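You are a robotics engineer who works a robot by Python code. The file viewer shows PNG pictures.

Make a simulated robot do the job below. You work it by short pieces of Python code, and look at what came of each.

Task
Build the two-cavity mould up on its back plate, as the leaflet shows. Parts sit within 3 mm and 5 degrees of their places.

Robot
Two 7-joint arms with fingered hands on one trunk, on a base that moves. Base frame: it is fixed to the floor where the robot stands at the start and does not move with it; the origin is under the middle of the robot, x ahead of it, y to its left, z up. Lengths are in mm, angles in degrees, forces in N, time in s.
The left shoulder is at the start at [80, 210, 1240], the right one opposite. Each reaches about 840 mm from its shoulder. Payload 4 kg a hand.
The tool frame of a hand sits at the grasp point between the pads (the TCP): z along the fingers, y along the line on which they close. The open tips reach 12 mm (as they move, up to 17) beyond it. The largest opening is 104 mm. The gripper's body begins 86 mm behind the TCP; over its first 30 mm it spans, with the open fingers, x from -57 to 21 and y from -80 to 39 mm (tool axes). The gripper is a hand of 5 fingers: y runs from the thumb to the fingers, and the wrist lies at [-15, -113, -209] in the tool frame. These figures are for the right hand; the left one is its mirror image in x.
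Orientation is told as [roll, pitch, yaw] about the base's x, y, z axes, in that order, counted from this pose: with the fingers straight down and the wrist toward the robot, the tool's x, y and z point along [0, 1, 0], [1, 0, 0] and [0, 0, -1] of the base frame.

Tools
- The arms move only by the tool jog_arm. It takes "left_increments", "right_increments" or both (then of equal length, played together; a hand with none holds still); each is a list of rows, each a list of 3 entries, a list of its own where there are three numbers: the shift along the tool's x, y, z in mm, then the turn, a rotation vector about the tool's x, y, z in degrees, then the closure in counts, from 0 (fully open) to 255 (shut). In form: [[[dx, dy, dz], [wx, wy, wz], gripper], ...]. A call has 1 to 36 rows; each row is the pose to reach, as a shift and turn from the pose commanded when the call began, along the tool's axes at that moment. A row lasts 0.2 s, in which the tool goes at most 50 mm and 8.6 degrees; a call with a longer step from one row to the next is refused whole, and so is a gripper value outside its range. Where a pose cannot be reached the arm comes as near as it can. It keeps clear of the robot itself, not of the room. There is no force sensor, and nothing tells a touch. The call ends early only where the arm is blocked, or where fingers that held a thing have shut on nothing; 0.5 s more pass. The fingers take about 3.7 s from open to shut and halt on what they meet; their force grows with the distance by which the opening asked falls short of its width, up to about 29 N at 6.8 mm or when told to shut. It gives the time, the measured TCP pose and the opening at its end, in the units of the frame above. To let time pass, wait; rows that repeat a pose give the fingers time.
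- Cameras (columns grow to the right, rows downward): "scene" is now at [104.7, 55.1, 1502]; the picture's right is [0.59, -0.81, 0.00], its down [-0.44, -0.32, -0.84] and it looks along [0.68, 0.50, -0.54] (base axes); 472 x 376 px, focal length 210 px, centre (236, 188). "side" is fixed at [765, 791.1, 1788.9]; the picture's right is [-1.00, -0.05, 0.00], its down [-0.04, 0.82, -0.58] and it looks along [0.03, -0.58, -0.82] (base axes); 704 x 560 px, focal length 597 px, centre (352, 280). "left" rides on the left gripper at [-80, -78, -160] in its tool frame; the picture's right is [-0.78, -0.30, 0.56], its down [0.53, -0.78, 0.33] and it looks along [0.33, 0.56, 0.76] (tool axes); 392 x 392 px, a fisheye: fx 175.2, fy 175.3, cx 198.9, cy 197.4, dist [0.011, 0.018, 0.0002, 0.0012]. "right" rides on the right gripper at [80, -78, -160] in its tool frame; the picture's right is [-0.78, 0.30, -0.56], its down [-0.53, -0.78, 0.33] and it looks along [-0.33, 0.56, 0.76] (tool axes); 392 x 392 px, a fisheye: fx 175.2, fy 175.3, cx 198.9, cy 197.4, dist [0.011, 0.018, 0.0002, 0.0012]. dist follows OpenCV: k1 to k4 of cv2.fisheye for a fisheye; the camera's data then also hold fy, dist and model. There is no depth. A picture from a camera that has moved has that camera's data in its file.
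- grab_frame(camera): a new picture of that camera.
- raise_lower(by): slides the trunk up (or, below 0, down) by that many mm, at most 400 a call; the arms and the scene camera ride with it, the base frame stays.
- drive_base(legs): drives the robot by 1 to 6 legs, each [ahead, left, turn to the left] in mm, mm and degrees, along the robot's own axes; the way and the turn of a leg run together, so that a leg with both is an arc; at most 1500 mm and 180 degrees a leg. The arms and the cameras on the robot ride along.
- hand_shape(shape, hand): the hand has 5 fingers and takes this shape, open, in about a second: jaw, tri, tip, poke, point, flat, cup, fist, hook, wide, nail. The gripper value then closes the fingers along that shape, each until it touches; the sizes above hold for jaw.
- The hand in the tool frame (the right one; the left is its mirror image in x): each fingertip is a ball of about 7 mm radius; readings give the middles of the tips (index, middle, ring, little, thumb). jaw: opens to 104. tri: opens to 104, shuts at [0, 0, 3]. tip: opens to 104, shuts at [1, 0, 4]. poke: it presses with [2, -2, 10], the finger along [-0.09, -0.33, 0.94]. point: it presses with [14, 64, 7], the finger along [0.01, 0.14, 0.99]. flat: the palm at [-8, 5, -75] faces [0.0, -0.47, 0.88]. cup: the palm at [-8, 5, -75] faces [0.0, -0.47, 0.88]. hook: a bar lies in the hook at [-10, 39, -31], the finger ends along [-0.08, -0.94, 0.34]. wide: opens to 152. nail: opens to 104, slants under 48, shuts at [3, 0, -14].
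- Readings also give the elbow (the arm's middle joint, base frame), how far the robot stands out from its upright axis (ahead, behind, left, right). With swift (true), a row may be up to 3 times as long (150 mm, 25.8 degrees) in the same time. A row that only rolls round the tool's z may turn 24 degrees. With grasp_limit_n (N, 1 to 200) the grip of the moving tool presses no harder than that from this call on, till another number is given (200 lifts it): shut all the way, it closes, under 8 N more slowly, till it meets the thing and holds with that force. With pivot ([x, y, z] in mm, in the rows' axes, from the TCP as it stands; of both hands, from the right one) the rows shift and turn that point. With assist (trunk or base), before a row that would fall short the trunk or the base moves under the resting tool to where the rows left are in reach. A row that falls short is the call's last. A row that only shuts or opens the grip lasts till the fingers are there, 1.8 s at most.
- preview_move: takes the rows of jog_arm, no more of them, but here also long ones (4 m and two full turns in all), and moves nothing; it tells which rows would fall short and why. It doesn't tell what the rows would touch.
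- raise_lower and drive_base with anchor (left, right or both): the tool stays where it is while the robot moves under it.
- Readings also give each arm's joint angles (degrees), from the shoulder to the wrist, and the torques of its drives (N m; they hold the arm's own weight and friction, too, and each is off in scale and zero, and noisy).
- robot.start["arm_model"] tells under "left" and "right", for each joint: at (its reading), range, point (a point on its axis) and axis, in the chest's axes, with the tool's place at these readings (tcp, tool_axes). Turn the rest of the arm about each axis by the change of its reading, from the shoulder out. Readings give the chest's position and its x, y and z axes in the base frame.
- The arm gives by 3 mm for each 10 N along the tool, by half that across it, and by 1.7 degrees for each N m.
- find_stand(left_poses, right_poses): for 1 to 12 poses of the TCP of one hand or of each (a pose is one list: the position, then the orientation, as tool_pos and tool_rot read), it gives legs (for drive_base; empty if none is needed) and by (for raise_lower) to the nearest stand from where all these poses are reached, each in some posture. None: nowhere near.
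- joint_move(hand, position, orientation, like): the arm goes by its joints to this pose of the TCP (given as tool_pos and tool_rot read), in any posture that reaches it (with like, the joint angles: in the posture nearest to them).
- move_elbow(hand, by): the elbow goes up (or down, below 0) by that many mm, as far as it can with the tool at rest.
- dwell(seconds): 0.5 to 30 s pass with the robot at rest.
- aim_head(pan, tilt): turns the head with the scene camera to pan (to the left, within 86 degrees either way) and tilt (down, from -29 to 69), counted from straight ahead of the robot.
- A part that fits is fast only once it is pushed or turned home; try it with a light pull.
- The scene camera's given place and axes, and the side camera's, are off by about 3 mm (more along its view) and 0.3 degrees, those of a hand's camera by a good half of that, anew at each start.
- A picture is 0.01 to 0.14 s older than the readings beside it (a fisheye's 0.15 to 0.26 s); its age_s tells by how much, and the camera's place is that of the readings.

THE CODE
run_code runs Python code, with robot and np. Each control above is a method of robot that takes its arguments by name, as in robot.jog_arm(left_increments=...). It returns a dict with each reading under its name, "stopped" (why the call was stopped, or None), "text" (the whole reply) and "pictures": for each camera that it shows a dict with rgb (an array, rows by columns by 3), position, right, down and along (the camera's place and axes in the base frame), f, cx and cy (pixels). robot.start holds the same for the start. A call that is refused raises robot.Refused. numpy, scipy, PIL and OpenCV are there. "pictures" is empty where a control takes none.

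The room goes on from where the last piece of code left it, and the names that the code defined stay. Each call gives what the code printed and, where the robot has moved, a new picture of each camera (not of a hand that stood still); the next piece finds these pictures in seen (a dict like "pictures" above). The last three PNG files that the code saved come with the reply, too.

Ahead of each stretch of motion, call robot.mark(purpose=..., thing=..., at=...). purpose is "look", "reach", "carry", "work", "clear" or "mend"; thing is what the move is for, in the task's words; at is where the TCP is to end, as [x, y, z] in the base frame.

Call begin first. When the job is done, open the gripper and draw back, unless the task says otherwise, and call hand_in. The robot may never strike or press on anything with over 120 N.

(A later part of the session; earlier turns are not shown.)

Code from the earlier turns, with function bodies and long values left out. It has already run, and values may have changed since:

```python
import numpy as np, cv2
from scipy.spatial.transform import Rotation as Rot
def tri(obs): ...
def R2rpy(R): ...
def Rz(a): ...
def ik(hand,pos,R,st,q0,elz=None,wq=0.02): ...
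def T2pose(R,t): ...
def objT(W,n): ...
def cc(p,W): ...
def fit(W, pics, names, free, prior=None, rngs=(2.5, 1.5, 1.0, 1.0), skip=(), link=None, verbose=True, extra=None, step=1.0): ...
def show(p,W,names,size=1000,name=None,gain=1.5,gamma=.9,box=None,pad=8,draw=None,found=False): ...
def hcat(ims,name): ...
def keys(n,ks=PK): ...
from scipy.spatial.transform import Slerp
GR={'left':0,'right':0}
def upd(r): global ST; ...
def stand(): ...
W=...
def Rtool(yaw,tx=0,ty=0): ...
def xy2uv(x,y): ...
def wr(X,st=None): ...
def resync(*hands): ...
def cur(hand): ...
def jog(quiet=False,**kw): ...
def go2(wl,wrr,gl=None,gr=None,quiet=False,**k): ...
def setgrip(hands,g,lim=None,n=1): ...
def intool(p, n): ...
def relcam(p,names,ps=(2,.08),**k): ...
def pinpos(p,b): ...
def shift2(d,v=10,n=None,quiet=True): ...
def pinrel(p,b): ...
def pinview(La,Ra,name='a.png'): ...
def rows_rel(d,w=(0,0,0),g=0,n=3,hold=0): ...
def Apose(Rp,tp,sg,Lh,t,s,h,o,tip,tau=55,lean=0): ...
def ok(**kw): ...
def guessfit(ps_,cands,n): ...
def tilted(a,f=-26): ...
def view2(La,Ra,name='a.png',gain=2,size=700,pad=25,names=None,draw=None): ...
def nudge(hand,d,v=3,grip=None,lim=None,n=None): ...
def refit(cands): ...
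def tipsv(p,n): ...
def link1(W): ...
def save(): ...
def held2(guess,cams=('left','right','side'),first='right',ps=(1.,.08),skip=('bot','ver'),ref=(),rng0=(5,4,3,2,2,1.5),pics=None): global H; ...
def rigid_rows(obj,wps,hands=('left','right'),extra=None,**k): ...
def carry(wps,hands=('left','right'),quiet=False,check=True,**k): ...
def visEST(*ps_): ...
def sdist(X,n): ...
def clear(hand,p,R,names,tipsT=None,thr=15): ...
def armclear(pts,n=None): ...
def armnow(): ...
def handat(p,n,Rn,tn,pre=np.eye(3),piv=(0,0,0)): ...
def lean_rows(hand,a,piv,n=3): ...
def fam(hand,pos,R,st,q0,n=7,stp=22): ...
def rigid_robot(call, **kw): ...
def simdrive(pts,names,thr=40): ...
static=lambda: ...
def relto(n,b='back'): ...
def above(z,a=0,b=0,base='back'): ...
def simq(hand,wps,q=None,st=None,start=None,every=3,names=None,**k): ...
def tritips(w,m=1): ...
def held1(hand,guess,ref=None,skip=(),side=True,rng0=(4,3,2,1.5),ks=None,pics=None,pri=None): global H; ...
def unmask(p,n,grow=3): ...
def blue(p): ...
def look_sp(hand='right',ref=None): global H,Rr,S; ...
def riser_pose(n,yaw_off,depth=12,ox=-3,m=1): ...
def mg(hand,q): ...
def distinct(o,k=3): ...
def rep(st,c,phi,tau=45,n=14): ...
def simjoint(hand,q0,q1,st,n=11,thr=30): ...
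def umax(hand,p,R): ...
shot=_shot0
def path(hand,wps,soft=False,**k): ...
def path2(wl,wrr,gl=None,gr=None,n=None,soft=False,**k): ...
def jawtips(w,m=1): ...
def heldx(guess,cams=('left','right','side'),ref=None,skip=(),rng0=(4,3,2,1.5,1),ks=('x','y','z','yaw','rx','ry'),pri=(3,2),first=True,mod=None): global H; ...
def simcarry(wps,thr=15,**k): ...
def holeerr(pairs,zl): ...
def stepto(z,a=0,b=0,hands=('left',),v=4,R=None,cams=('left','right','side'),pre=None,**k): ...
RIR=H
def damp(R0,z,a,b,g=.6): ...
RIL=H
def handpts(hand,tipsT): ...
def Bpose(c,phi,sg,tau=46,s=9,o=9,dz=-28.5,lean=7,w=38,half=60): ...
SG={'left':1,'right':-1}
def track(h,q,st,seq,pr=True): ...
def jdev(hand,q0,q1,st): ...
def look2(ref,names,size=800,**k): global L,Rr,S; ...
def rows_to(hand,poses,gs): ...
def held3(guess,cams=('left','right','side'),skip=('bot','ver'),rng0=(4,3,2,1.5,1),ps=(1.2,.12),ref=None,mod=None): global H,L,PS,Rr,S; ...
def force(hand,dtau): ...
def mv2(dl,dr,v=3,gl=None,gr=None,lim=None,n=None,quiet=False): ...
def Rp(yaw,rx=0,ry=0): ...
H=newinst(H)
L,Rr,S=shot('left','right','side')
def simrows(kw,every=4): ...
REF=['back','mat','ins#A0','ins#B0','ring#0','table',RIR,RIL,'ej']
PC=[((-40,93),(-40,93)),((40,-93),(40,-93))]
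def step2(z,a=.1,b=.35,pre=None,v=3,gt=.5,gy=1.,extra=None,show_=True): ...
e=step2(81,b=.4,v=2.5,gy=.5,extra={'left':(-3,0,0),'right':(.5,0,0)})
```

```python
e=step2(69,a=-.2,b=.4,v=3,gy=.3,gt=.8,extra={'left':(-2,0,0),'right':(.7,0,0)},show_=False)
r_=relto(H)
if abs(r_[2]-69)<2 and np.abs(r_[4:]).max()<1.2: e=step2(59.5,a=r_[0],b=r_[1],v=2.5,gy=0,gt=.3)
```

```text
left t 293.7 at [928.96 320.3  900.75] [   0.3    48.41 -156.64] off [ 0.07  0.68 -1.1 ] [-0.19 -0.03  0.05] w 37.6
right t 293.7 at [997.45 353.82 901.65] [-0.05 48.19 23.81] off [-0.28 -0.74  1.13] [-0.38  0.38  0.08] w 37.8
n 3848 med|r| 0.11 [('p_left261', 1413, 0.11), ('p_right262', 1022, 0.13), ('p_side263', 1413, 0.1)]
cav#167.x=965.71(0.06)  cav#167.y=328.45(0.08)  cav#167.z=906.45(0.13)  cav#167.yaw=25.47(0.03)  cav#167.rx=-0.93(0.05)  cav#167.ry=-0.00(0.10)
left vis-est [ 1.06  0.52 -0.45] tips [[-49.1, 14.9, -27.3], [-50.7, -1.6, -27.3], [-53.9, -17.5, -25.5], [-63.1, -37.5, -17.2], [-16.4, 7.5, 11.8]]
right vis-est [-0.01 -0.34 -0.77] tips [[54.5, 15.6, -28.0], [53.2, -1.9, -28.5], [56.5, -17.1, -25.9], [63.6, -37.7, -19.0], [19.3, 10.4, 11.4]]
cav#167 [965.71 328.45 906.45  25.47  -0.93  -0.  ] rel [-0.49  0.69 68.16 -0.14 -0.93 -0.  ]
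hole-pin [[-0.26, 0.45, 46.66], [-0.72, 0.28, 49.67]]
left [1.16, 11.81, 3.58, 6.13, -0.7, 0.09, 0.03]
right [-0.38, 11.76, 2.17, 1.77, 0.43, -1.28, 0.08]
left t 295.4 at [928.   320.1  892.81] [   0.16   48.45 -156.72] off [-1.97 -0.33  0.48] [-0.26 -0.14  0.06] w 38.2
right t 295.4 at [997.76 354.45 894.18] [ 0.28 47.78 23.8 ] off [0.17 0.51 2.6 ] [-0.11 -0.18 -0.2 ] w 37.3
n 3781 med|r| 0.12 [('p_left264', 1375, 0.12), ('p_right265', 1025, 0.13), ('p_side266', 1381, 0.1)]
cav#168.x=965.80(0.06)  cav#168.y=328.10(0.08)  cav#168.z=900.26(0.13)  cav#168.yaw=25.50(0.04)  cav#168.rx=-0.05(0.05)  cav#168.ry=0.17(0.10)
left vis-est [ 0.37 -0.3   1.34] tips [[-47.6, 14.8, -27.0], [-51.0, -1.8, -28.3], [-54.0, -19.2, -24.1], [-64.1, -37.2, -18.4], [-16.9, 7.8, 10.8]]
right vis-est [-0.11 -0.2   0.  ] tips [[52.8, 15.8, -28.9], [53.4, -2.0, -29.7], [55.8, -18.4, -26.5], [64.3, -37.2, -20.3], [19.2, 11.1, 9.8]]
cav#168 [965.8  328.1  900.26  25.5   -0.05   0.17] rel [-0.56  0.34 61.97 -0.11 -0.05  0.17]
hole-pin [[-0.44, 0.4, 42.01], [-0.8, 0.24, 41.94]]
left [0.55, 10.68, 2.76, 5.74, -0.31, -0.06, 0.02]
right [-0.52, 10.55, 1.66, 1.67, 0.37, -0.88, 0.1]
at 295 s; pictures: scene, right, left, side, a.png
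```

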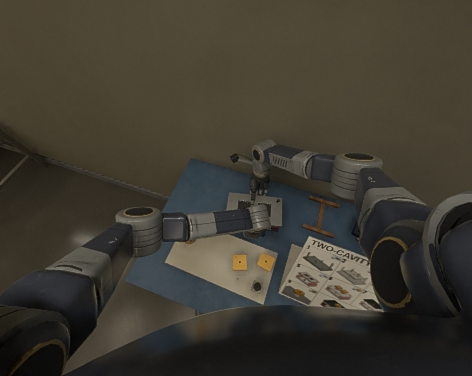

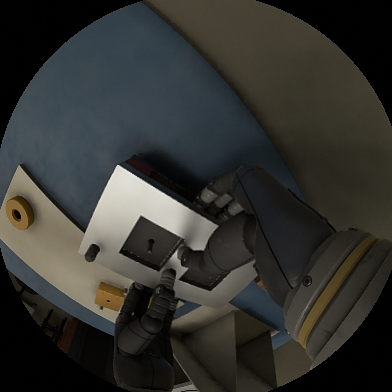

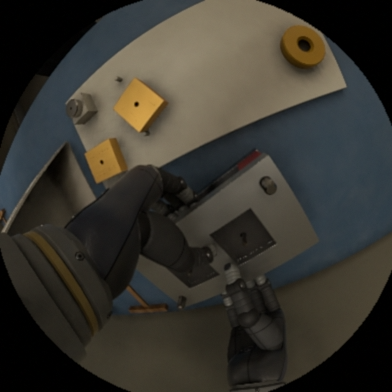

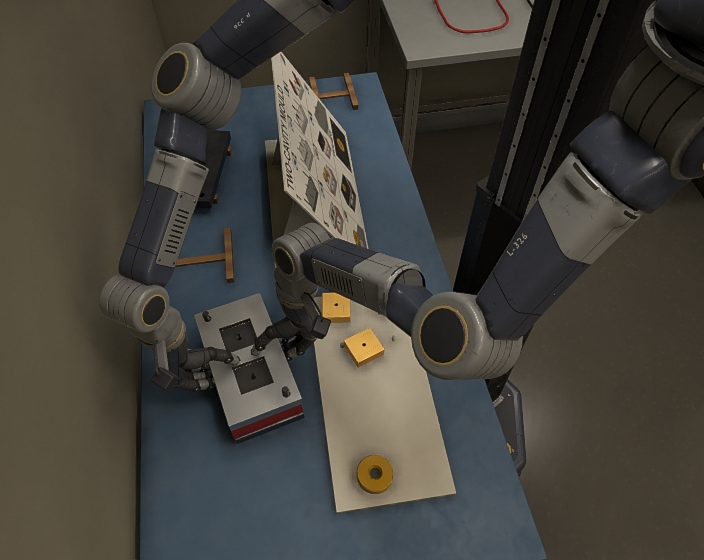

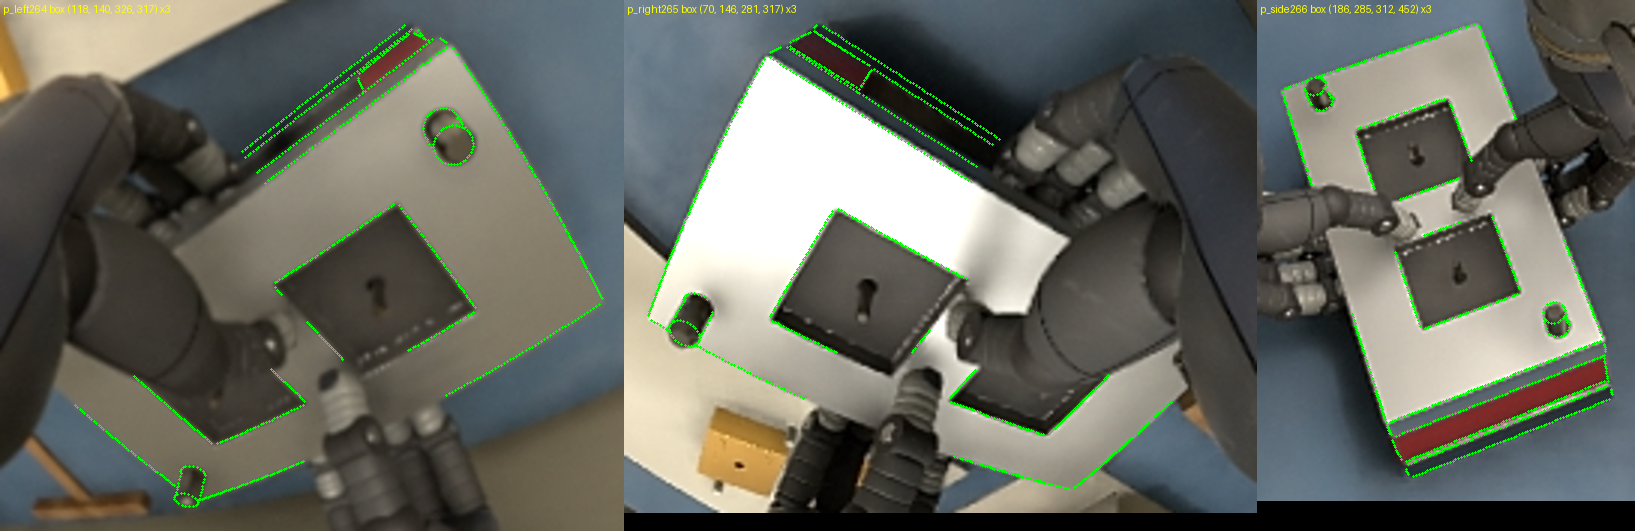

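```python
CAV=H; H=None; Rc_,cc_=objT(W,CAV); ph=W[CAV+'.yaw']+90
robot.mark(purpose='clear',thing='cavity plate',at=(cur('right')[0]+[0,0,70]).round(1).tolist())
wl=[Bpose(cc_,ph,1,48,5,o=9,dz=-29.5,lean=0,w=42),Bpose(cc_,ph,1,47,-15,o=9,dz=-29,lean=0,w=43),Bpose(cc_,ph,1,45,-22,o=9,dz=0,lean=0,w=43),Bpose(cc_,ph,1,45,-45,o=15,dz=45,lean=0,w=43)]
wrr=[Bpose(cc_,ph,-1,47.5,2,o=9,dz=-30.5,lean=0,w=42),Bpose(cc_,ph,-1,44.5,-12,o=9,dz=-29,lean=0,w=43),Bpose(cc_,ph,-1,43,-14,o=9,dz=0,lean=0,w=43),Bpose(cc_,ph,-1,38,-12,o=9,dz=45,lean=0,w=43)]
kw=path2(wl,wrr,149,149,v=9,blend=6)
for h in SG:
    p0,Rc=cur(h)
    for rw in kw[h+'_increments'][:8]:
        p,R=p0+Rc@rw[0],Rc@Rot.from_rotvec(rw[1],degrees=True).as_matrix(); print(h,umax(h,p,R),clear(h,p,R,static(),tipsT=jawtips(43,-SG[h]),thr=5))
print(ok(**kw))
```

```text
left 1001 ['cav#168[0]-ring 2.6']
left 993 ['cav#168[0]-index 4.7']
left 985 []
left 982 []
left 980 []
left 978 []
left 976 []
left 972 []
right 1193 ['cav#168[0]-ring 3.6']
right 1193 []
right 1193 []
right 1192 []
right 1191 []
right 1189 []
right 1187 []
right 1183 []
True
at 295 s; pictures: scene, side
```

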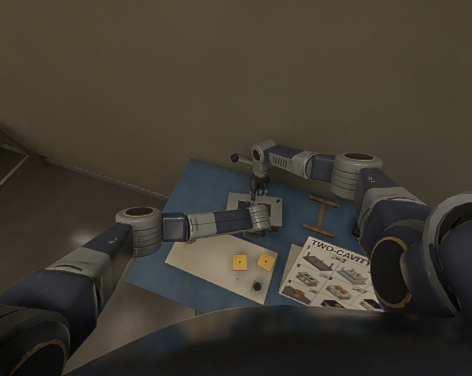

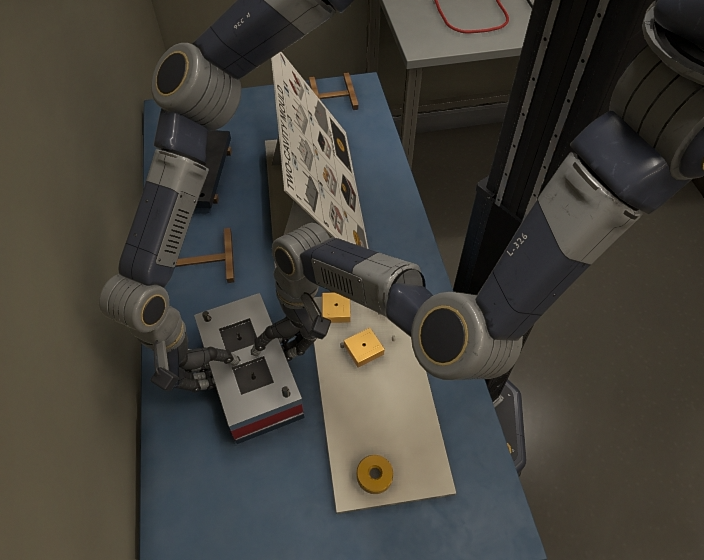

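```python
kw=path2(wl,wrr,149,149,v=9,blend=6,soft=True); jog(**kw); armnow()
look2(REF+[CAV],[CAV],size=900,gain=1.7); V3=[L,Rr,S]
fit(W,V3,[CAV],keys(CAV),skip=('bot','ver')); print(relto(CAV)); save()
hcat([show(L,W,['ins#A0','ins#B0'],size=800,gain=1.3,draw=[]),show(S,W,['ins#A0','ins#B0'],size=800,gain=1.1,draw=[])],'b.png')
```

```text
left t 299.3 at [879.43 303.39 967.1 ] [  -0.12   45.09 -154.51] off [-0.45 -0.35 -0.79] [ 0.12 -0.05  0.08] w 43.5
   q [-6.4, 39.3, -92.1, 79.4, -148.2, 78.5, 75.8] tau [0.36, 7.99, 2.69, 5.51, -0.12, 0.11, 0.0] el [635.2, 490.5, 1228.7] 
   tips [[-5.2, 28.1, 3.5], [10.5, 29.2, 3.6], [25.9, 29.5, -0.3], [42.4, 30.9, -11.8], [0.5, -29.0, 2.8]]
right t 299.3 at [1007.41  359.41  967.3 ] [-0.33 37.91 24.93] off [-1.81  0.64  1.65] [-0.19 -0.19 -0.37] w 43.7
   q [31.5, 60.0, -103.9, 64.8, 67.2, -67.0, 59.2] tau [-0.53, 11.03, 2.94, 1.24, -0.04, -0.1, 0.01] el [1038.3, 83.8, 1318.7] 
   tips [[5.7, 28.5, 3.5], [-11.2, 28.7, 4.1], [-27.6, 29.0, -0.2], [-43.2, 30.6, -12.0], [0.4, -29.6, 2.6]]
left arm-leaflet 143; right arm-leaflet 190; 
n 1547 med|r| 0.10 [('p_left267', 1547, 0.1)]
p_left267.tx=0.96(0.16)  p_left267.ty=1.59(0.23)  p_left267.tz=-0.98(0.12)  p_left267.wx=0.24(0.04)  p_left267.wy=-0.23(0.03)  p_left267.wz=0.04(0.03)
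n 1382 med|r| 0.11 [('p_right268', 1382, 0.11)]
p_right268.tx=1.42(0.18)  p_right268.ty=-0.01(0.16)  p_right268.tz=1.36(0.18)  p_right268.wx=0.01(0.03)  p_right268.wy=0.03(0.04)  p_right268.wz=0.08(0.03)
left vis-est [ 1.11 -0.29  0.71]
right vis-est [-0.37 -0.28 -0.13]
n 1613 med|r| 0.08 [('p_left267', 501, 0.07), ('p_right268', 518, 0.09), ('p_side269', 594, 0.08)]
cav#168.x=965.81(0.04)  cav#168.y=328.13(0.05)  cav#168.z=900.33(0.09)  cav#168.yaw=25.47(0.04)  cav#168.rx=-0.01(0.06)  cav#168.ry=0.09(0.11)
[-0.54  0.36 62.04 -0.13 -0.01  0.09]
at 299 s; pictures: scene, right, left, side, a.png, b.png
```

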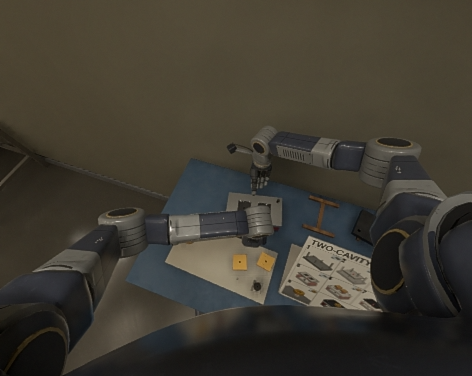

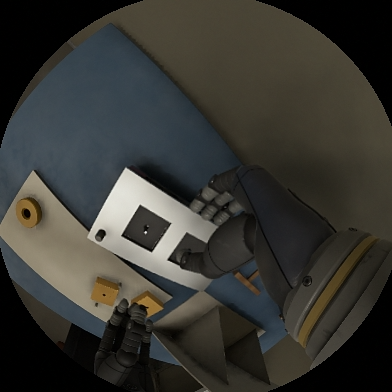

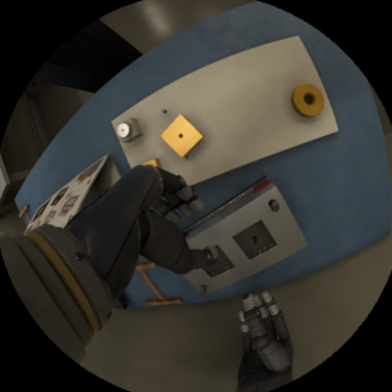

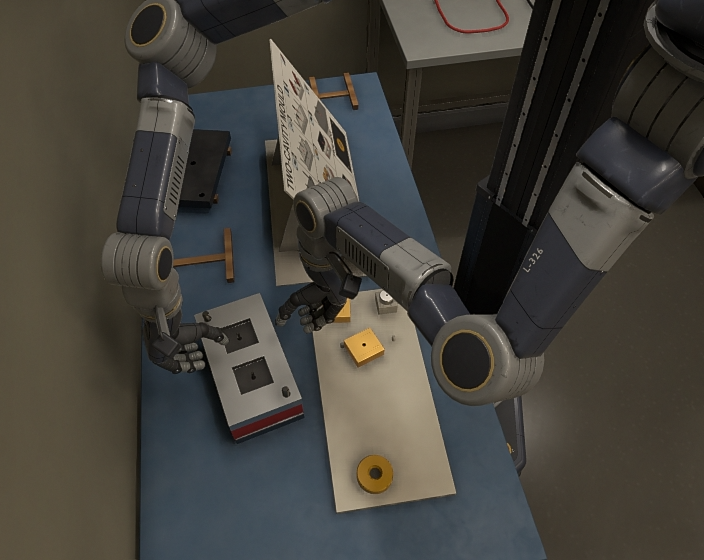

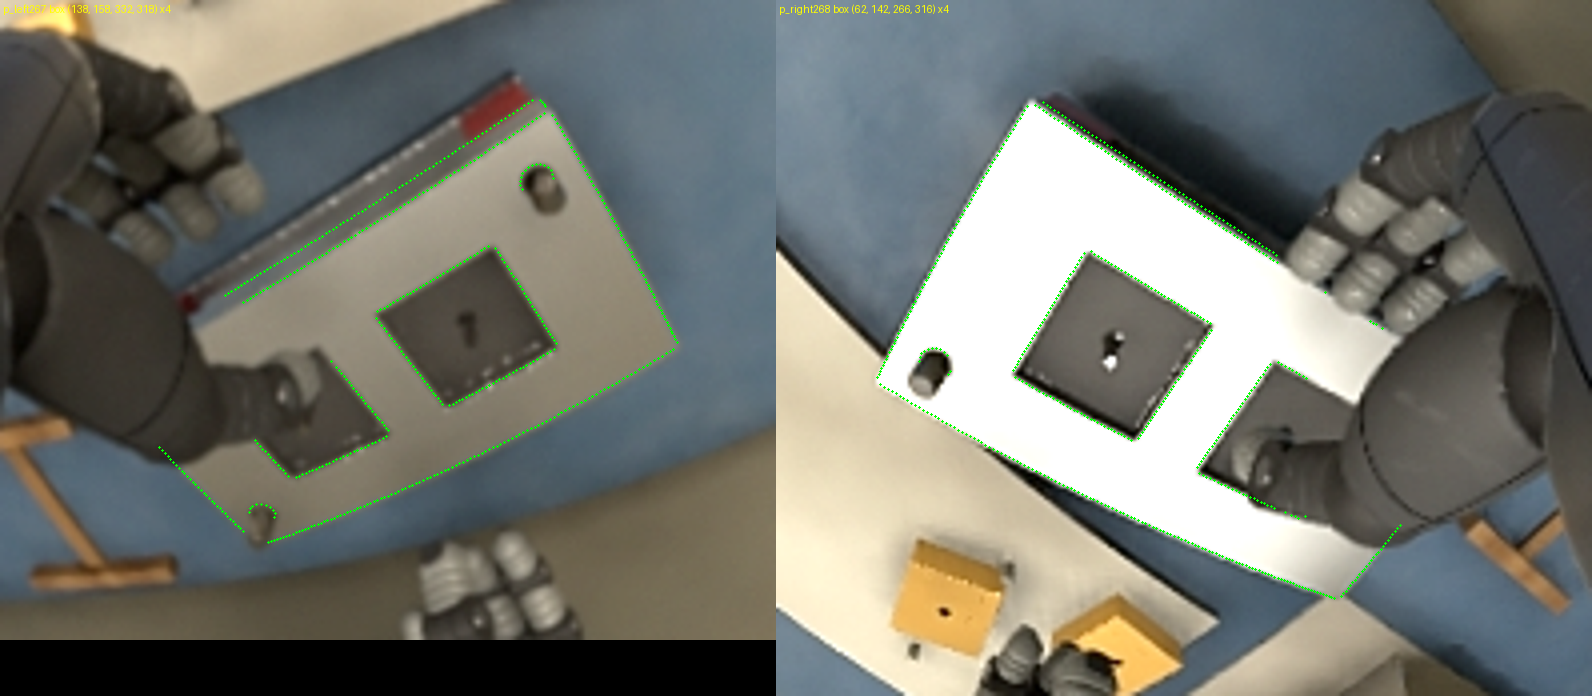

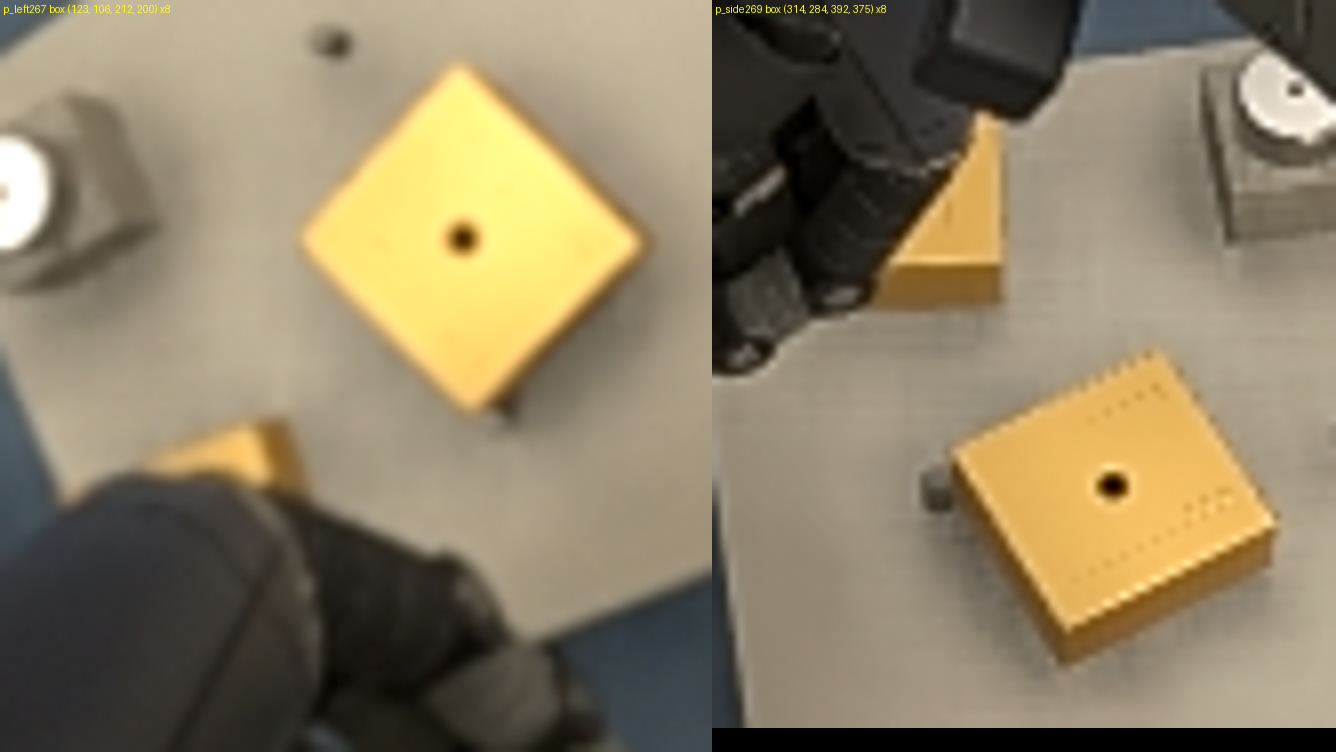

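```python
Rc_,cc_=objT(W,CAV)
for a,b in [((138+467/4,158+320/4),(62+(1116-776)/4,142+342/4)),((138+470/4,158+341/4),(62+(1110-776)/4,142+362/4))]:
    X=tri([(cc(L,W),a),(cc(Rr,W),b)]); print(Rc_.T@(X[0]-cc_),X[1])
st=stand(); iB=objT(W,'ins#B0')[1]; iA=objT(W,'ins#A0')[1]; yc=W[CAV+'.yaw']
pkL=cc_+Rc_@[0,40,10]; pkR=cc_+Rc_@[0,-40,10]
def interp(seq,n=5):
    out=[]
    for (n0,(p0,R0)),(n1,(p1,R1)) in zip(seq[:-1],seq[1:]):
        sl=Slerp([0,1],Rot.from_matrix([R0,R1])); out+=[(n1 if i==n else '',(p0+(p1-p0)*i/n,sl(i/n).as_matrix())) for i in range(1,n+1)]
    return out
U=np.array([0,0,1.])
seq=[('',cur('right')),('aboveB',(iB+70*U,Rtool(31.9))),('B',(iB-5*U,Rtool(31.9))),('up',(iB+90*U,Rtool(31.9))),('pL',(pkL,Rtool(yc))),('aboveA',(iA+70*U,Rtool(4.3))),('A',(iA-5*U,Rtool(4.3))),('up',(iA+90*U,Rtool(-10))),('pRup',(pkR+40*U,Rtool(yc-90))),('pR',(pkR,Rtool(yc-90)))]
track('right',np.array(ST['right_joint angles']),st,interp(seq))
for nm,(p,R) in seq:
    if nm in('A','B','pL','pR'): print(nm,clear('right',p,R,static(),tipsT=tritips(66),thr=25))
print(Rz(-31.9)@(objT(W,'peg#A')[1]-iB),Rz(-31.9)@(objT(W,'peg#B')[1]-iB))
```

```text
[  0.48  39.27 -10.27] [-0.34  0.22 -0.31 -0.21]
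[-0.96 40.07  7.3 ] [-0.02  0.01 -0.01 -0.01]
   right aboveB [  34.   30. -145.   95.  -14.  -91.  125.] 0.0 el [ 926. -158.] 1210.0 leaf 62 umax 872
   right B [  32.   24. -144.   78.  -17.  -79.  129.] 0.0 el [ 901. -151.] 1195.0 leaf 44 umax 872
   right up [  34.   31. -144.   99.  -13.  -94.  123.] 0.0 el [ 931. -160.] 1213.0 leaf 68 umax 872
   right pL [  33.   44. -123.   81.    1.  -68.  110.] 0.0 el [ 977. -167.] 1253.0 leaf 70 umax 1067
   right aboveA [  15.   44. -147.   98.   19.  -99.  167.] 14.5 el [979. -90.] 1257.0 leaf 83 umax 898
   right A [  14.   35. -147.   79.   14.  -89.  164.] 16.0 el [945. -97.] 1225.0 leaf 46 umax 898
   right up [  23.   43. -145.  101.   20. -103.  172.] 0.0 el [ 979. -122.] 1252.0 leaf 82 umax 896
   right pRup [  21.   48. -102.   68.   44. -103.  167.] 0.0 el [ 991. -123.] 1265.0 leaf 129 umax 1114
   right pR [  18.   45. -102.   59.   43.  -97.  165.] 0.0 el [ 980. -110.] 1254.0 leaf 112 umax 1114
B ['ins#B0[0]-thumb 6.0', 'mat[0]-middle 5.1', 'peg#A[0]-middle 10.9', 'peg#B[0]-thumb 9.2']
pL ['cav#168[0]-middle -0.2']
A ['ins#A0[0]-thumb 7.5', 'mat[0]-middle 5.1', 'leaf#1[0]-palm 21.7']
pR ['back[1]-index 18.8', 'cav#168[0]-middle -0.3', 'riser#147[0]-middle 19.8']
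[ 30.18 -26.48  -8.36] [-58.79   6.64  -8.36]
at 299 s; pictures: none, as the robot has not moved
```

```python
for qg in ([-40,-10,-20,90,-40,-50,60.],[-70,0,0,90,-30,-40,40.],[-20,-25,-30,90,-70,-50,60.]):
    q,e,pts=ik('right',iB+70*U,Rtool(31.9),st,np.array(qg)); print(q.round(0),e,jdev('right',np.array(ST['right_joint angles']),q,st))
    track('right',q,st,[seq[1]]+interp(seq[1:]))
fam('right',pkR,Rtool(yc-90),st,np.array([0,30,-60,60,10,-95,135.]))
```

```text
[-35. -24. -26.  95. -50. -67.  86.] 0.007285250488760474 (np.float64(202.0), np.float64(227.0))
   right aboveB [-35. -24. -26.  95. -50. -67.  86.] 0.0 el [ 708. -261.] 1195.0 leaf 159 umax 872
   right B [-34. -19. -27.  78. -53. -58.  97.] 0.0 el [ 719. -239.] 1184.0 leaf 131 umax 872
   right up [-35. -25. -27.  99. -49. -69.  84.] 0.0 el [ 707. -264.] 1197.0 leaf 165 umax 872
   right pL [-24.  -3.  -6.  81. -33. -55.  60.] 0.0 el [ 743. -162.] 1163.0 leaf 69 umax 1067
   right aboveA [-25. -34. -22. 100. -53. -70. 100.] 0.0 el [ 660. -284.] 1223.0 leaf 145 umax 898
   right A [-24. -28. -21.  82. -54. -62. 110.] 0.0 el [ 674. -261.] 1205.0 leaf 111 umax 898
   right up [-18. -31. -28. 101. -51. -83. 106.] 0.0 el [ 654. -262.] 1213.0 leaf 161 umax 896
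   right pRup [  -8.   17.  -22.   68.  -20. -110.  132.] 0.0 el [825. -95.] 1170.0 leaf 59 umax 1114
   right pR [  -9.   18.  -22.   59.  -19. -103.  135.] 0.0 el [827. -91.] 1171.0 leaf 55 umax 1114
[-59. -21. -13.  95. -43. -74.  94.] 0.013284421552408991 (np.float64(228.0), np.float64(272.0))
   right aboveB [-59. -21. -13.  95. -43. -74.  94.] 0.0 el [ 763. -257.] 1188.0 leaf 113 umax 872
   right B [-59. -16. -13.  78. -46. -64. 104.] 0.0 el [ 764. -235.] 1179.0 leaf 108 umax 872
   right up [-59. -22. -13.  99. -43. -77.  91.] 0.0 el [ 764. -260.] 1189.0 leaf 114 umax 872
   right pL [-46.  -3.  15.  81. -32. -56.  61.] 0.0 el [ 749. -165.] 1163.0 leaf 66 umax 1067
   right aboveA [-47. -30. -13. 100. -44. -80. 109.] 0.0 el [ 727. -296.] 1212.0 leaf 138 umax 898
   right A [-47. -25. -13.  82. -45. -71. 118.] 0.0 el [ 732. -272.] 1197.0 leaf 106 umax 898
   right up [-42. -26. -17. 101. -42. -91. 115.] 0.0 el [ 720. -275.] 1200.0 leaf 146 umax 896
   right pRup [ -24.   16.    0.   68.  -29. -108.  127.] 0.0 el [803. -79.] 1168.0 leaf 73 umax 1114
   right pR [ -24.   17.    1.   59.  -28. -101.  131.] 0.0 el [805. -76.] 1169.0 leaf 69 umax 1114
[-10. -32. -36.  95. -58. -56.  77.] 0.002759457048284388 (np.float64(180.0), np.float64(191.0))
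   right aboveB [-10. -32. -36.  95. -58. -56.  77.] 0.0 el [ 637. -247.] 1214.0 leaf 177 umax 872
   right B [ -8. -25. -36.  78. -62. -48.  90.] 0.0 el [ 657. -227.] 1197.0 leaf 145 umax 872
   right up [-10. -33. -37.  99. -57. -58.  74.] 0.0 el [ 634. -251.] 1217.0 leaf 186 umax 872
   right pL [ -2.  -3. -26.  81. -33. -54.  59.] 0.0 el [ 737. -158.] 1163.0 leaf 72 umax 1067
   right aboveA [ -3. -40. -27. 100. -61. -59.  92.] 0.0 el [ 593. -250.] 1243.0 leaf 146 umax 898
   right A [ -3. -33. -26.  82. -64. -52. 103.] 0.0 el [ 616. -232.] 1219.0 leaf 112 umax 898
   right up [  5. -39. -34. 101. -61. -70.  98.] 0.0 el [ 585. -224.] 1237.0 leaf 165 umax 896
   right pRup [   7.   20.  -44.   68.  -10. -112.  138.] 0.0 el [ 853. -110.] 1176.0 leaf 48 umax 1114
   right pR [   4.   21.  -44.   59.   -8. -104.  141.] 0.0 el [ 855. -106.] 1177.0 leaf 44 umax 1114
-6 19 0.0 [-51.  21.  42.  59. -46. -96. 124.] el [ 754.  144. 1176.] wr [ 921.  388. 1120.] leaf 106
-5 16 0.0 [-41.  18.  25.  59. -38. -99. 127.] el [ 774.  131. 1172.] wr [ 921.  388. 1120.] leaf 89
-4 14 0.0 [ -29.   17.    8.   59.  -31. -101.  130.] el [ 792.  121. 1170.] wr [ 921.  388. 1120.] leaf 75
-3 13 0.0 [ -18.   17.   -9.   59.  -24. -102.  133.] el [ 811.  113. 1170.] wr [ 921.  388. 1120.] leaf 62
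-2 12 0.0 [  -7.   18.  -26.   59.  -17. -103.  136.] el [ 831.  106. 1172.] wr [ 921.  388. 1120.] leaf 52
-1 11 0.0 [   4.   21.  -43.   59.   -9. -104.  141.] el [ 854.  100. 1176.] wr [ 921.  388. 1120.] leaf 44
0 10 0.0 [  12.   25.  -59.   59.    1. -105.  146.] el [ 881.   97. 1185.] wr [ 921.  388. 1120.] leaf 43
1 11 0.0 [  17.   30.  -74.   59.   13. -104.  152.] el [ 913.   98. 1200.] wr [ 921.  388. 1120.] leaf 55
2 13 0.0 [  19.   37.  -88.   59.   27. -102.  158.] el [ 946.  106. 1222.] wr [ 921.  388. 1120.] leaf 78
3 7 0.0 [  18.   44. -100.   59.   41.  -97.  165.] el [ 975.  122. 1250.] wr [ 921.  388. 1120.] leaf 108
4 2 0.0 [  15.   52. -112.   59.   55.  -92.  170.] el [ 995.  147. 1283.] wr [ 921.  388. 1120.] leaf 139
5 0 0.0 [  13.   56. -118.   59.   62.  -88.  172.] el [1002.  162. 1300.] wr [ 921.  388. 1120.] leaf 153
at 299 s; pictures: none, as the robot has not moved
```

```python
q0=np.array(ST['right_joint angles'])
q1,e,pts=ik('right',iB+75*U,Rtool(31.9),st,np.array([-15,-30,-34,95,-56,-58,79.])); print(jdev('right',q0,q1,st)); simjoint('right',q0,q1,st)
pl0,Rl0=cur('left'); wl=[(wr([400,170,1040]),Rtool(st[2]+90,45))]
print(wl[0][0]); simq('left',wl); print(robot.preview_move(left_increments=path('left',wl))['text'][:200])
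```

```text
(np.float64(184.0), np.float64(199.0))
0.0 [1002.  358.  969.] [-0. 38. 25.] el [1034.   83. 1316.] leaf 190 umax 1157 []
0.1 [938. 399. 955.] [ 6. 35. 34.] el [1004.   96. 1275.] leaf 148 umax 1103 ['cav#168[0]-middle 27.7']
0.2 [878. 430. 949.] [11. 31. 41.] el [ 968.  103. 1239.] leaf 107 umax 1052 ['back[4]-ring 27.7', 'cav#168[0]-ring 23.5']
0.3 [825. 452. 948.] [15. 27. 44.] el [ 928.  102. 1209.] leaf 68 umax 1004 []
0.4 [781. 462. 950.] [18. 23. 45.] el [ 885.   93. 1186.] leaf 47 umax 962 []
0.5 [750. 461. 951.] [19. 19. 44.] el [ 842.   77. 1170.] leaf 53 umax 928 []
0.6 [731. 447. 948.] [19. 16. 42.] el [ 801.   53. 1162.] leaf 81 umax 902 []
0.7 [724. 420. 942.] [17. 13. 39.] el [ 765.   22. 1163.] leaf 117 umax 883 []
0.8 [729. 381. 934.] [13.  9. 35.] el [ 734.  -13. 1171.] leaf 150 umax 871 []
0.9 [744. 331. 927.] [ 7.  5. 33.] el [ 710.  -52. 1187.] leaf 169 umax 867 []
1.0 [769. 272. 925.] [ 0. -0. 32.] el [ 694.  -92. 1209.] leaf 176 umax 872 []
[ 752.55  547.76 1040.  ]
0 [  -2.   40.  -95.   82. -147.   78.   71.] 0.0 el [ 624.  504. 1234.] wr [ 817.  276. 1200.] leaf 159 []
3 [  25.   50. -114.   97. -139.   71.   45.] 0.0 el [ 564.  587. 1277.] wr [ 768.  374. 1221.] leaf 265 []
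6 [  42.   66. -122.  103. -125.   59.   12.] 0.0 el [ 502.  640. 1349.] wr [ 729.  474. 1243.] leaf 371 []
9 [  52.   77. -124.  100. -106.   53.  -32.] 0.0 el [ 448.  655. 1407.] wr [ 700.  572. 1265.] leaf 474 []
10 [  54.   78. -123.   98. -103.   54.  -40.] 0.0 el [ 441.  655. 1413.] wr [ 696.  588. 1268.] leaf 490 []
every row is in reach
left fingertips at the last pose, as now bent (base frame): [[742.0, 564.0, 1017.0], [729.0, 553.0, 1017.0], [716.0, 544.0, 1019.0], [698.0, 541.0, 1026.0], [765.0, 531.0, 1058.0
at 299 s; pictures: scene, side
```

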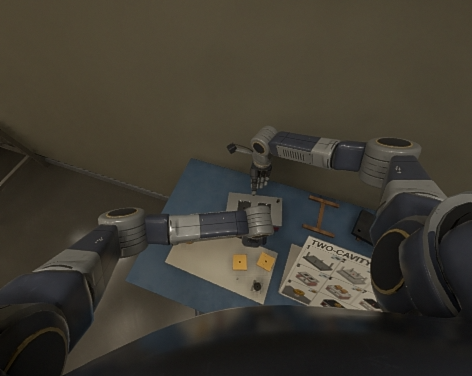

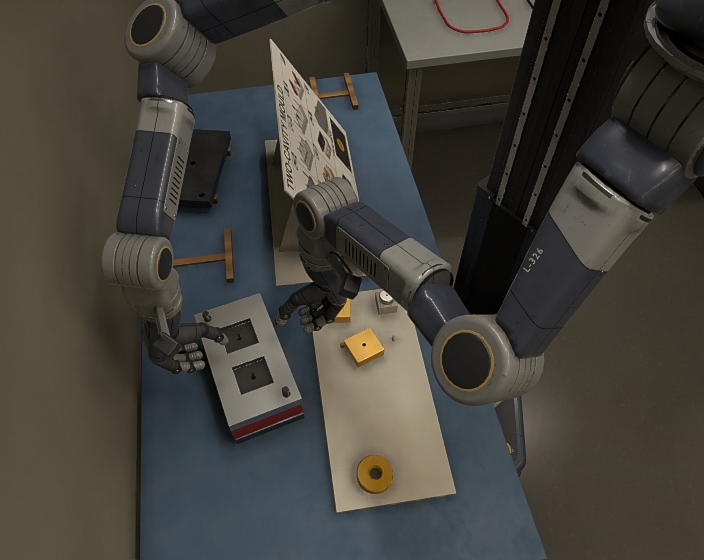

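```python
wl=[(wr([430,200,1040]),Rtool(st[2]+90,48))]; wrr=[(np.array([900,295,1000.]),Rtool(28,20))]
qm=simq('right',wrr); print(jdev('right',qm,q1,st)); simjoint('right',qm,q1,st,n=6)
kw=path2(wl,wrr,gr=0); assert ok(**kw)
robot.mark(purpose='reach',thing='insert',at=(iB-5*U).round(1).tolist())
jog(**kw); armnow()
r=upd(robot.hand_shape(shape='tri',hand='right')); GR['right']=0
q0=np.array(ST['right_joint angles']); print(jdev('right',q0,q1,st)); simjoint('right',q0,q1,st,n=9)
```

```text
0 [  34.   60. -106.   70.   64.  -66.   63.] 0.0 el [1036.   71. 1317.] wr [1028.  350. 1207.] leaf 185 []
3 [  46.   58. -120.  102.   35.  -72.   91.] 0.0 el [1031.   20. 1311.] wr [ 898.  278. 1232.] leaf 140 []
4 [  47.   57. -123.  106.   30.  -74.   96.] 0.0 el [1029.   16. 1308.] wr [ 876.  265. 1235.] leaf 136 []
(np.float64(258.0), np.float64(259.0))
0.0 [ 900.  295. 1000.] [ 0. 20. 28.] el [1029.   16. 1308.] leaf 136 umax 1022 []
0.2 [ 821.  432. 1050.] [20. 10. 39.] el [ 969.   61. 1234.] leaf 101 umax 979 []
0.4 [ 771.  493. 1087.] [31.  4. 38.] el [ 886.   73. 1184.] leaf 46 umax 941 []
0.6 [ 752.  487. 1069.] [31.  3. 33.] el [ 799.   47. 1162.] leaf 84 umax 914 []
0.8 [ 750.  414. 1000.] [21.  2. 29.] el [ 730.  -13. 1171.] leaf 157 umax 890 []
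1.0 [769. 272. 925.] [ 0. -0. 32.] el [ 694.  -92. 1209.] leaf 176 umax 872 []
left t 302.5 at [ 751.46  590.35 1040.49] [  0.    48.07 132.87] off [-3.01  0.21  0.49] [-0.05 -0.05  0.47] w 43.5
   q [56.8, 80.1, -123.3, 92.0, -92.6, 50.6, -53.9] tau [0.35, 10.64, 3.77, 2.77, 0.11, -0.01, 0.0] el [428.4, 650.3, 1423.4] 
   tips [[-5.2, 28.1, 3.5], [10.5, 29.2, 3.6], [25.9, 29.5, -0.3], [42.4, 30.9, -11.8], [0.5, -29.0, 2.8]]
right t 302.5 at [ 899.94  296.56 1000.54] [ 0.1 19.8 27.8] off [-0.06  1.56  0.54] [ 0.18 -0.13 -0.23] w 100.4
   q [46.0, 57.6, -124.2, 107.2, 28.9, -74.4, 98.1] tau [-0.12, 7.33, 2.36, 3.03, -0.58, -0.05, 0.01] el [1033.5, 22.1, 1314.2] 
   tips [[5.7, 57.8, 2.8], [-10.1, 59.1, 3.7], [-26.8, 58.4, 0.1], [-42.9, 55.7, -17.9], [-0.6, -60.5, 1.8]]
left arm-leaflet 536; right arm-leaflet 136; 
(np.float64(262.0), np.float64(263.0))
0.0 [ 895.  294. 1000.] [ 0. 20. 28.] el [1031.   19. 1310.] leaf 135 umax 1017 []
0.1 [ 843.  389. 1030.] [14. 13. 37.] el [ 997.   50. 1261.] leaf 127 umax 989 []
0.2 [ 799.  454. 1065.] [24.  8. 40.] el [ 952.   69. 1221.] leaf 83 umax 961 []
0.4 [ 769.  490. 1088.] [31.  4. 39.] el [ 898.   75. 1189.] leaf 48 umax 940 []
0.5 [ 753.  500. 1090.] [33.  3. 36.] el [ 843.   66. 1170.] leaf 54 umax 926 []
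0.6 [ 747.  484. 1067.] [32.  2. 32.] el [ 790.   42. 1162.] leaf 92 umax 916 []
0.8 [ 747.  440. 1023.] [25.  2. 30.] el [ 745.    5. 1166.] leaf 139 umax 904 []
0.9 [753. 369. 971.] [14.  1. 29.] el [ 712.  -41. 1182.] leaf 175 umax 892 []
1.0 [769. 272. 925.] [ 0. -0. 32.] el [ 694.  -92. 1209.] leaf 176 umax 883 []
at 303 s; pictures: scene, right, left, side
```

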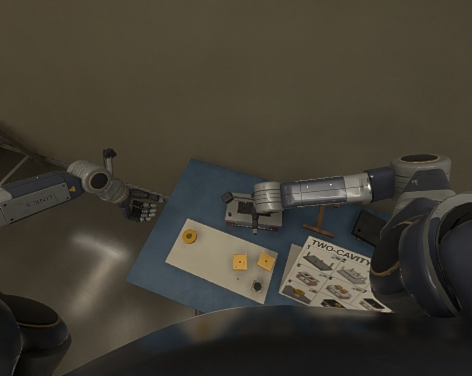

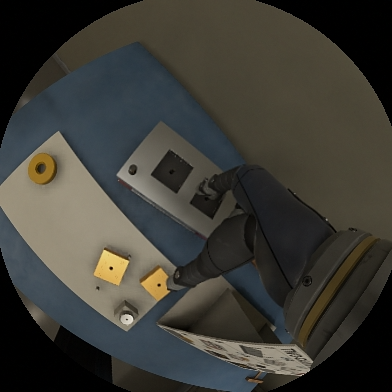

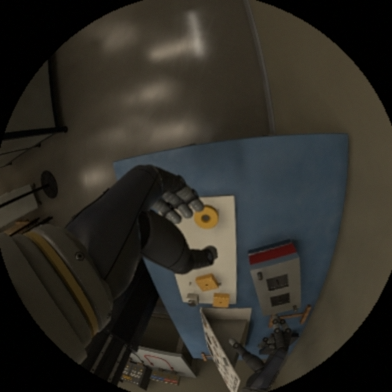

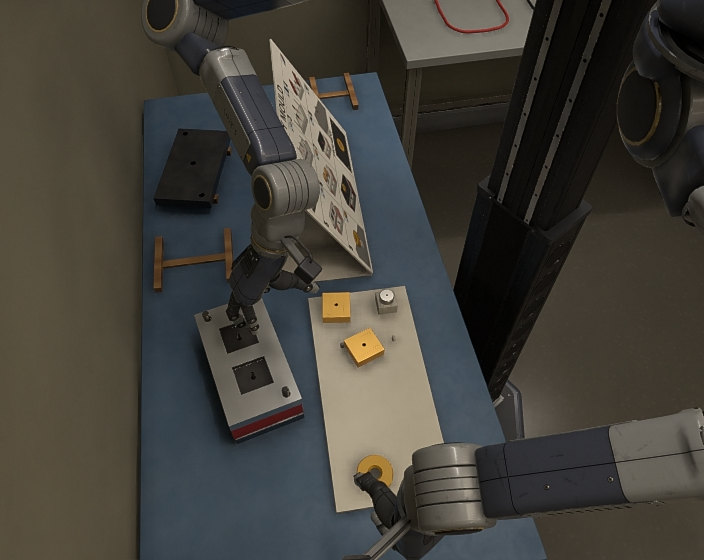

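```python
fam('right',*cur('right'),st,np.array(ST['right_joint angles']),n=9)
Rr,L,S=shot('right','left','side'); REF=['back','mat','ring#0','table',RIR,RIL,CAV]
relcam(Rr,REF+['ins#A0','ins#B0']); 
hcat([show(Rr,W,['ins#A0','ins#B0','stand'],size=900,gain=1.2,draw=[]),show(Rr,W,['ins#A0','ins#B0','stand'],size=900,gain=1.2)],'a.png')
```

```text
-4 0 0.0 [  15.   88. -147.  106.   44.  -48.  135.] el [1045.  179. 1468.] wr [ 876.  266. 1236.] leaf 158
-3 1 0.0 [  17.   87. -146.  106.   44.  -49.  133.] el [1049.  172. 1463.] wr [ 876.  266. 1236.] leaf 158
-2 10 0.0 [  27.   79. -137.  106.   41.  -58.  121.] el [1063.  117. 1418.] wr [ 876.  266. 1236.] leaf 158
-1 17 0.0 [  37.   69. -130.  106.   36.  -66.  109.] el [1058.   65. 1366.] wr [ 876.  266. 1236.] leaf 153
0 24 0.0 [  46.   58. -123.  106.   30.  -74.   97.] el [1032.   20. 1312.] wr [ 876.  266. 1236.] leaf 138
1 28 0.0 [  55.   46. -119.  106.   23.  -80.   84.] el [ 988.  -12. 1262.] wr [ 876.  266. 1236.] leaf 115
2 31 0.0 [  64.   35. -116.  106.   15.  -84.   72.] el [ 932.  -29. 1220.] wr [ 876.  266. 1236.] leaf 78
3 29 0.0 [  75.   24. -116.  106.    6.  -86.   60.] el [ 872.  -32. 1190.] wr [ 876.  266. 1236.] leaf 64
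4 19 0.0 [  88.   15. -122.  106.   -0.  -87.   50.] el [ 823.  -24. 1175.] wr [ 876.  266. 1236.] leaf 83
5 3 0.0 [ 104.   11. -133.  106.   -4.  -87.   45.] el [ 793.  -16. 1169.] wr [ 876.  266. 1236.] leaf 88
6 0 0.0 [ 107.   10. -135.  106.   -5.  -87.   44.] el [ 789.  -15. 1169.] wr [ 876.  266. 1236.] leaf 88
n 1600 med|r| 0.12 [('p_right270', 1600, 0.12)]
p_right270.tx=0.28(0.22)  p_right270.ty=0.71(0.19)  p_right270.tz=1.06(0.19)  p_right270.wx=-0.00(0.03)  p_right270.wy=-0.06(0.04)  p_right270.wz=-0.04(0.02)
at 303 s; pictures: a.png
```

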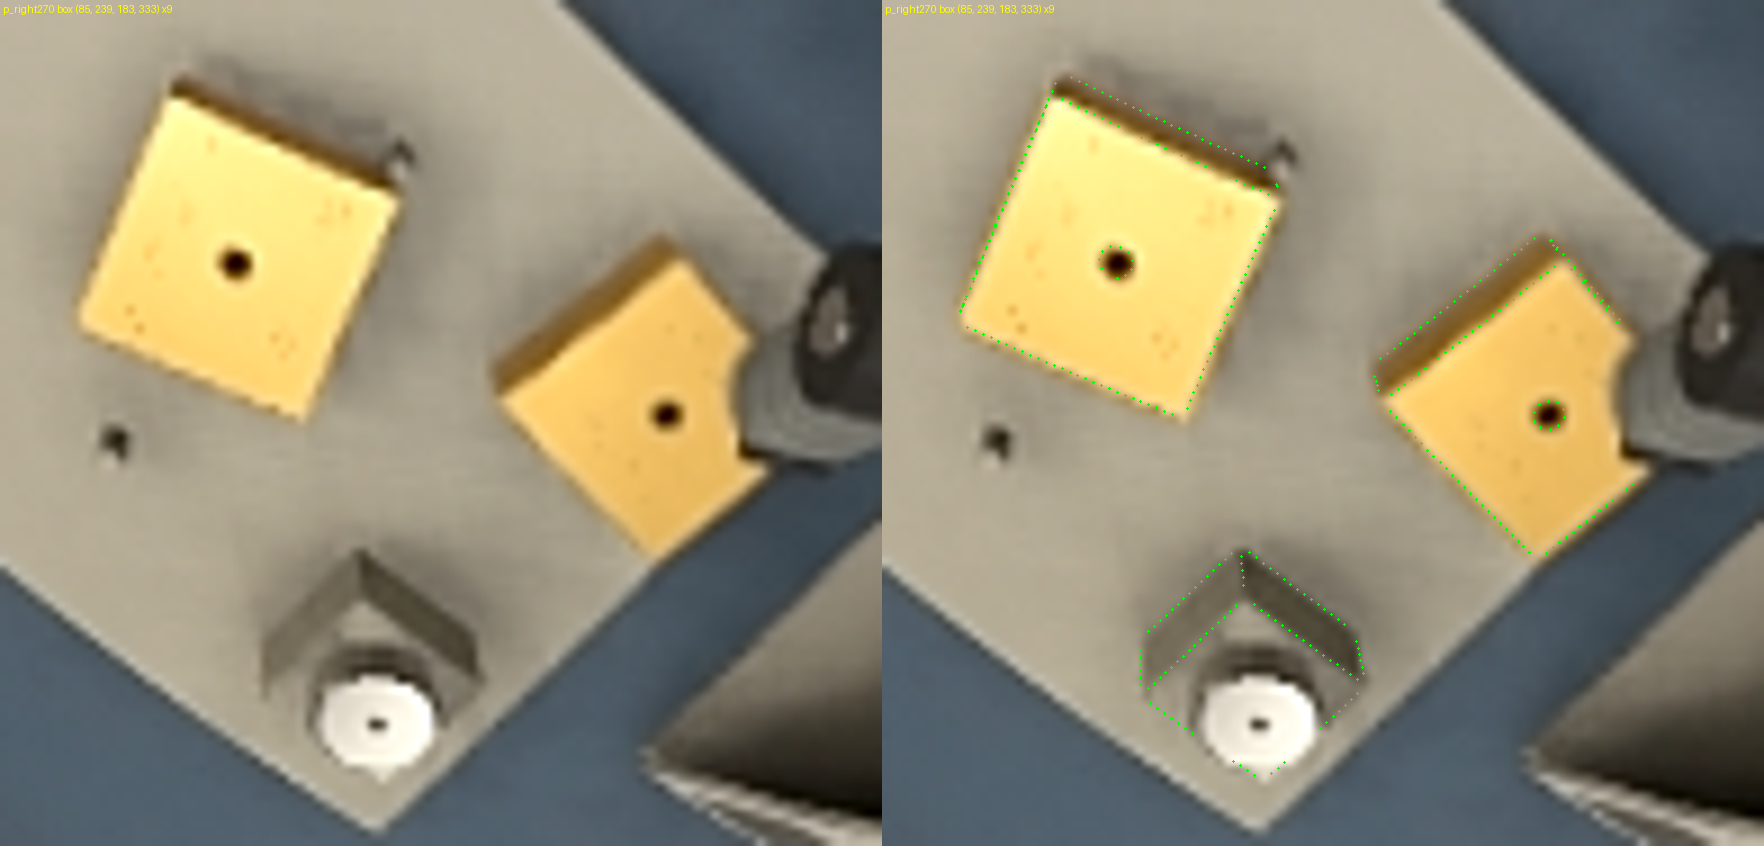

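```python
pre=(iB+75*U,Rtool(31.9))
for qs in ([75,24,-116,106,6,-86,60.],[88,15,-122,106,0,-87,50.]):
    track('right',np.array(qs),st,interp([('',cur('right'))]+seq[1:],n=8)); print()
for qg in ([-15,-30,-34,95,-56,-58,79.],[15,-40,-38,95,-65,-45,70.],[35,-50,-35,95,-75,-35,65.],[50,-58,-30,95,-85,-25,65.]):
    q1,e,pts=ik('right',*pre,st,np.array(qg)); print(q1.round(0),round(e,1),jdev('right',q0,q1,st),pts[3].round(0))
for p_,R_ in ((np.array([830,330,990.]),Rtool(32,10)),(np.array([800,350,1000.]),Rz(32)@Rot.from_rotvec([15,0,0],degrees=True).as_matrix()@Rtool(0,5)),(np.array([790,340,980.]),Rz(32)@Rot.from_rotvec([25,0,0],degrees=True).as_matrix()@Rtool(0,0))):
  for qg in ([0,-20,-40,100,-45,-65,75.],[20,-25,-50,100,-50,-60,70.]):
    q1,e,pts=ik('right',p_,R_,st,np.array(qg)); print(p_,R2rpy(R_),q1.round(0),round(e,1),jdev('right',q0,q1,st),pts[3].round(0))
```

```text
right aboveB [  40.   28. -147.   95.  -17.  -90.  121.] 0.0 el [ 915. -173.] 1205.0 leaf 61 umax 883
   right B [  37.   23. -146.   78.  -19.  -79.  127.] 0.0 el [ 892. -162.] 1192.0 leaf 45 umax 883
   right up [  39.   29. -146.   99.  -16.  -93.  120.] 0.0 el [ 920. -173.] 1208.0 leaf 66 umax 883
   right pL [  37.   41. -121.   81.   -2.  -68.  106.] 0.0 el [ 962. -177.] 1240.0 leaf 60 umax 1081
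   right aboveA [  15.   44. -147.   98.   19.  -99.  167.] 14.5 el [979. -90.] 1257.0 leaf 83 umax 916
   right A [  14.   35. -147.   79.   14.  -89.  164.] 16.0 el [945. -97.] 1225.0 leaf 46 umax 916
   right up [  23.   43. -145.  101.   20. -103.  172.] 0.0 el [ 979. -122.] 1252.0 leaf 82 umax 909
   right pRup [  21.   48. -102.   68.   44. -103.  166.] 0.0 el [ 990. -123.] 1264.0 leaf 128 umax 1114
   right pR [  18.   45. -102.   59.   43.  -97.  165.] 0.0 el [ 979. -110.] 1253.0 leaf 111 umax 1114

   right aboveB [  40.   28. -147.   95.  -17.  -90.  121.] 0.0 el [ 915. -173.] 1205.0 leaf 61 umax 883
   right B [  37.   23. -146.   78.  -19.  -79.  127.] 0.0 el [ 892. -162.] 1192.0 leaf 45 umax 883
   right up [  39.   29. -146.   99.  -16.  -93.  120.] 0.0 el [ 920. -173.] 1208.0 leaf 66 umax 883
   right pL [  37.   41. -121.   81.   -2.  -68.  106.] 0.0 el [ 962. -177.] 1240.0 leaf 60 umax 1081
   right aboveA [  15.   44. -147.   98.   19.  -99.  167.] 14.5 el [979. -90.] 1257.0 leaf 83 umax 916
   right A [  14.   35. -147.   79.   14.  -89.  164.] 16.0 el [945. -97.] 1225.0 leaf 46 umax 916
   right up [  23.   43. -145.  101.   20. -103.  172.] 0.0 el [ 979. -122.] 1252.0 leaf 82 umax 909
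   right pRup [  21.   48. -102.   68.   44. -103.  166.] 0.0 el [ 990. -123.] 1264.0 leaf 128 umax 1114
   right pR [  18.   45. -102.   59.   43.  -97.  165.] 0.0 el [ 979. -110.] 1253.0 leaf 111 umax 1114

[-15. -30. -35.  96. -56. -59.  79.] 0.0 (np.float64(262.0), np.float64(263.0)) [ 694.  -92. 1209.]
[ 11. -41. -39.  96. -65. -43.  67.] 0.0 (np.float64(248.0), np.float64(259.0)) [ 601.  -68. 1246.]
[ 27. -50. -37.  96. -70. -29.  57.] 0.0 (np.float64(245.0), np.float64(266.0)) [ 545.  -25. 1282.]
[ 36. -56. -34.  96. -72. -20.  50.] 0.0 (np.float64(245.0), np.float64(273.0)) [ 518.   13. 1307.]
[830. 330. 990.] [-0. 10. 32.] [ -0. -14. -38. 105. -29. -76.  49.] 0.0 (np.float64(186.0), np.float64(204.0)) [ 718.  -15. 1174.]
[830. 330. 990.] [-0. 10. 32.] [ 18. -19. -51. 105. -33. -73.  43.] 0.0 (np.float64(163.0), np.float64(180.0)) [ 680.   -6. 1182.]
[ 800.  350. 1000.] [15.05  4.83 33.3 ] [ -6. -23. -32. 109. -28. -58.  55.] 0.0 (np.float64(208.0), np.float64(242.0)) [ 692.  -54. 1192.]
[ 800.  350. 1000.] [15.05  4.83 33.3 ] [  9. -27. -40. 109. -29. -54.  47.] 0.0 (np.float64(195.0), np.float64(226.0)) [ 654.  -43. 1202.]
[790. 340. 980.] [25.  0. 32.] [-14. -32. -22. 106. -32. -36.  67.] 0.0 (np.float64(264.0), np.float64(290.0)) [ 683.  -96. 1216.]
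[790. 340. 980.] [25.  0. 32.] [ -4. -34. -26. 106. -29. -32.  57.] 0.0 (np.float64(257.0), np.float64(281.0)) [ 652.  -85. 1223.]
at 303 s; pictures: none, as the robot has not moved
```

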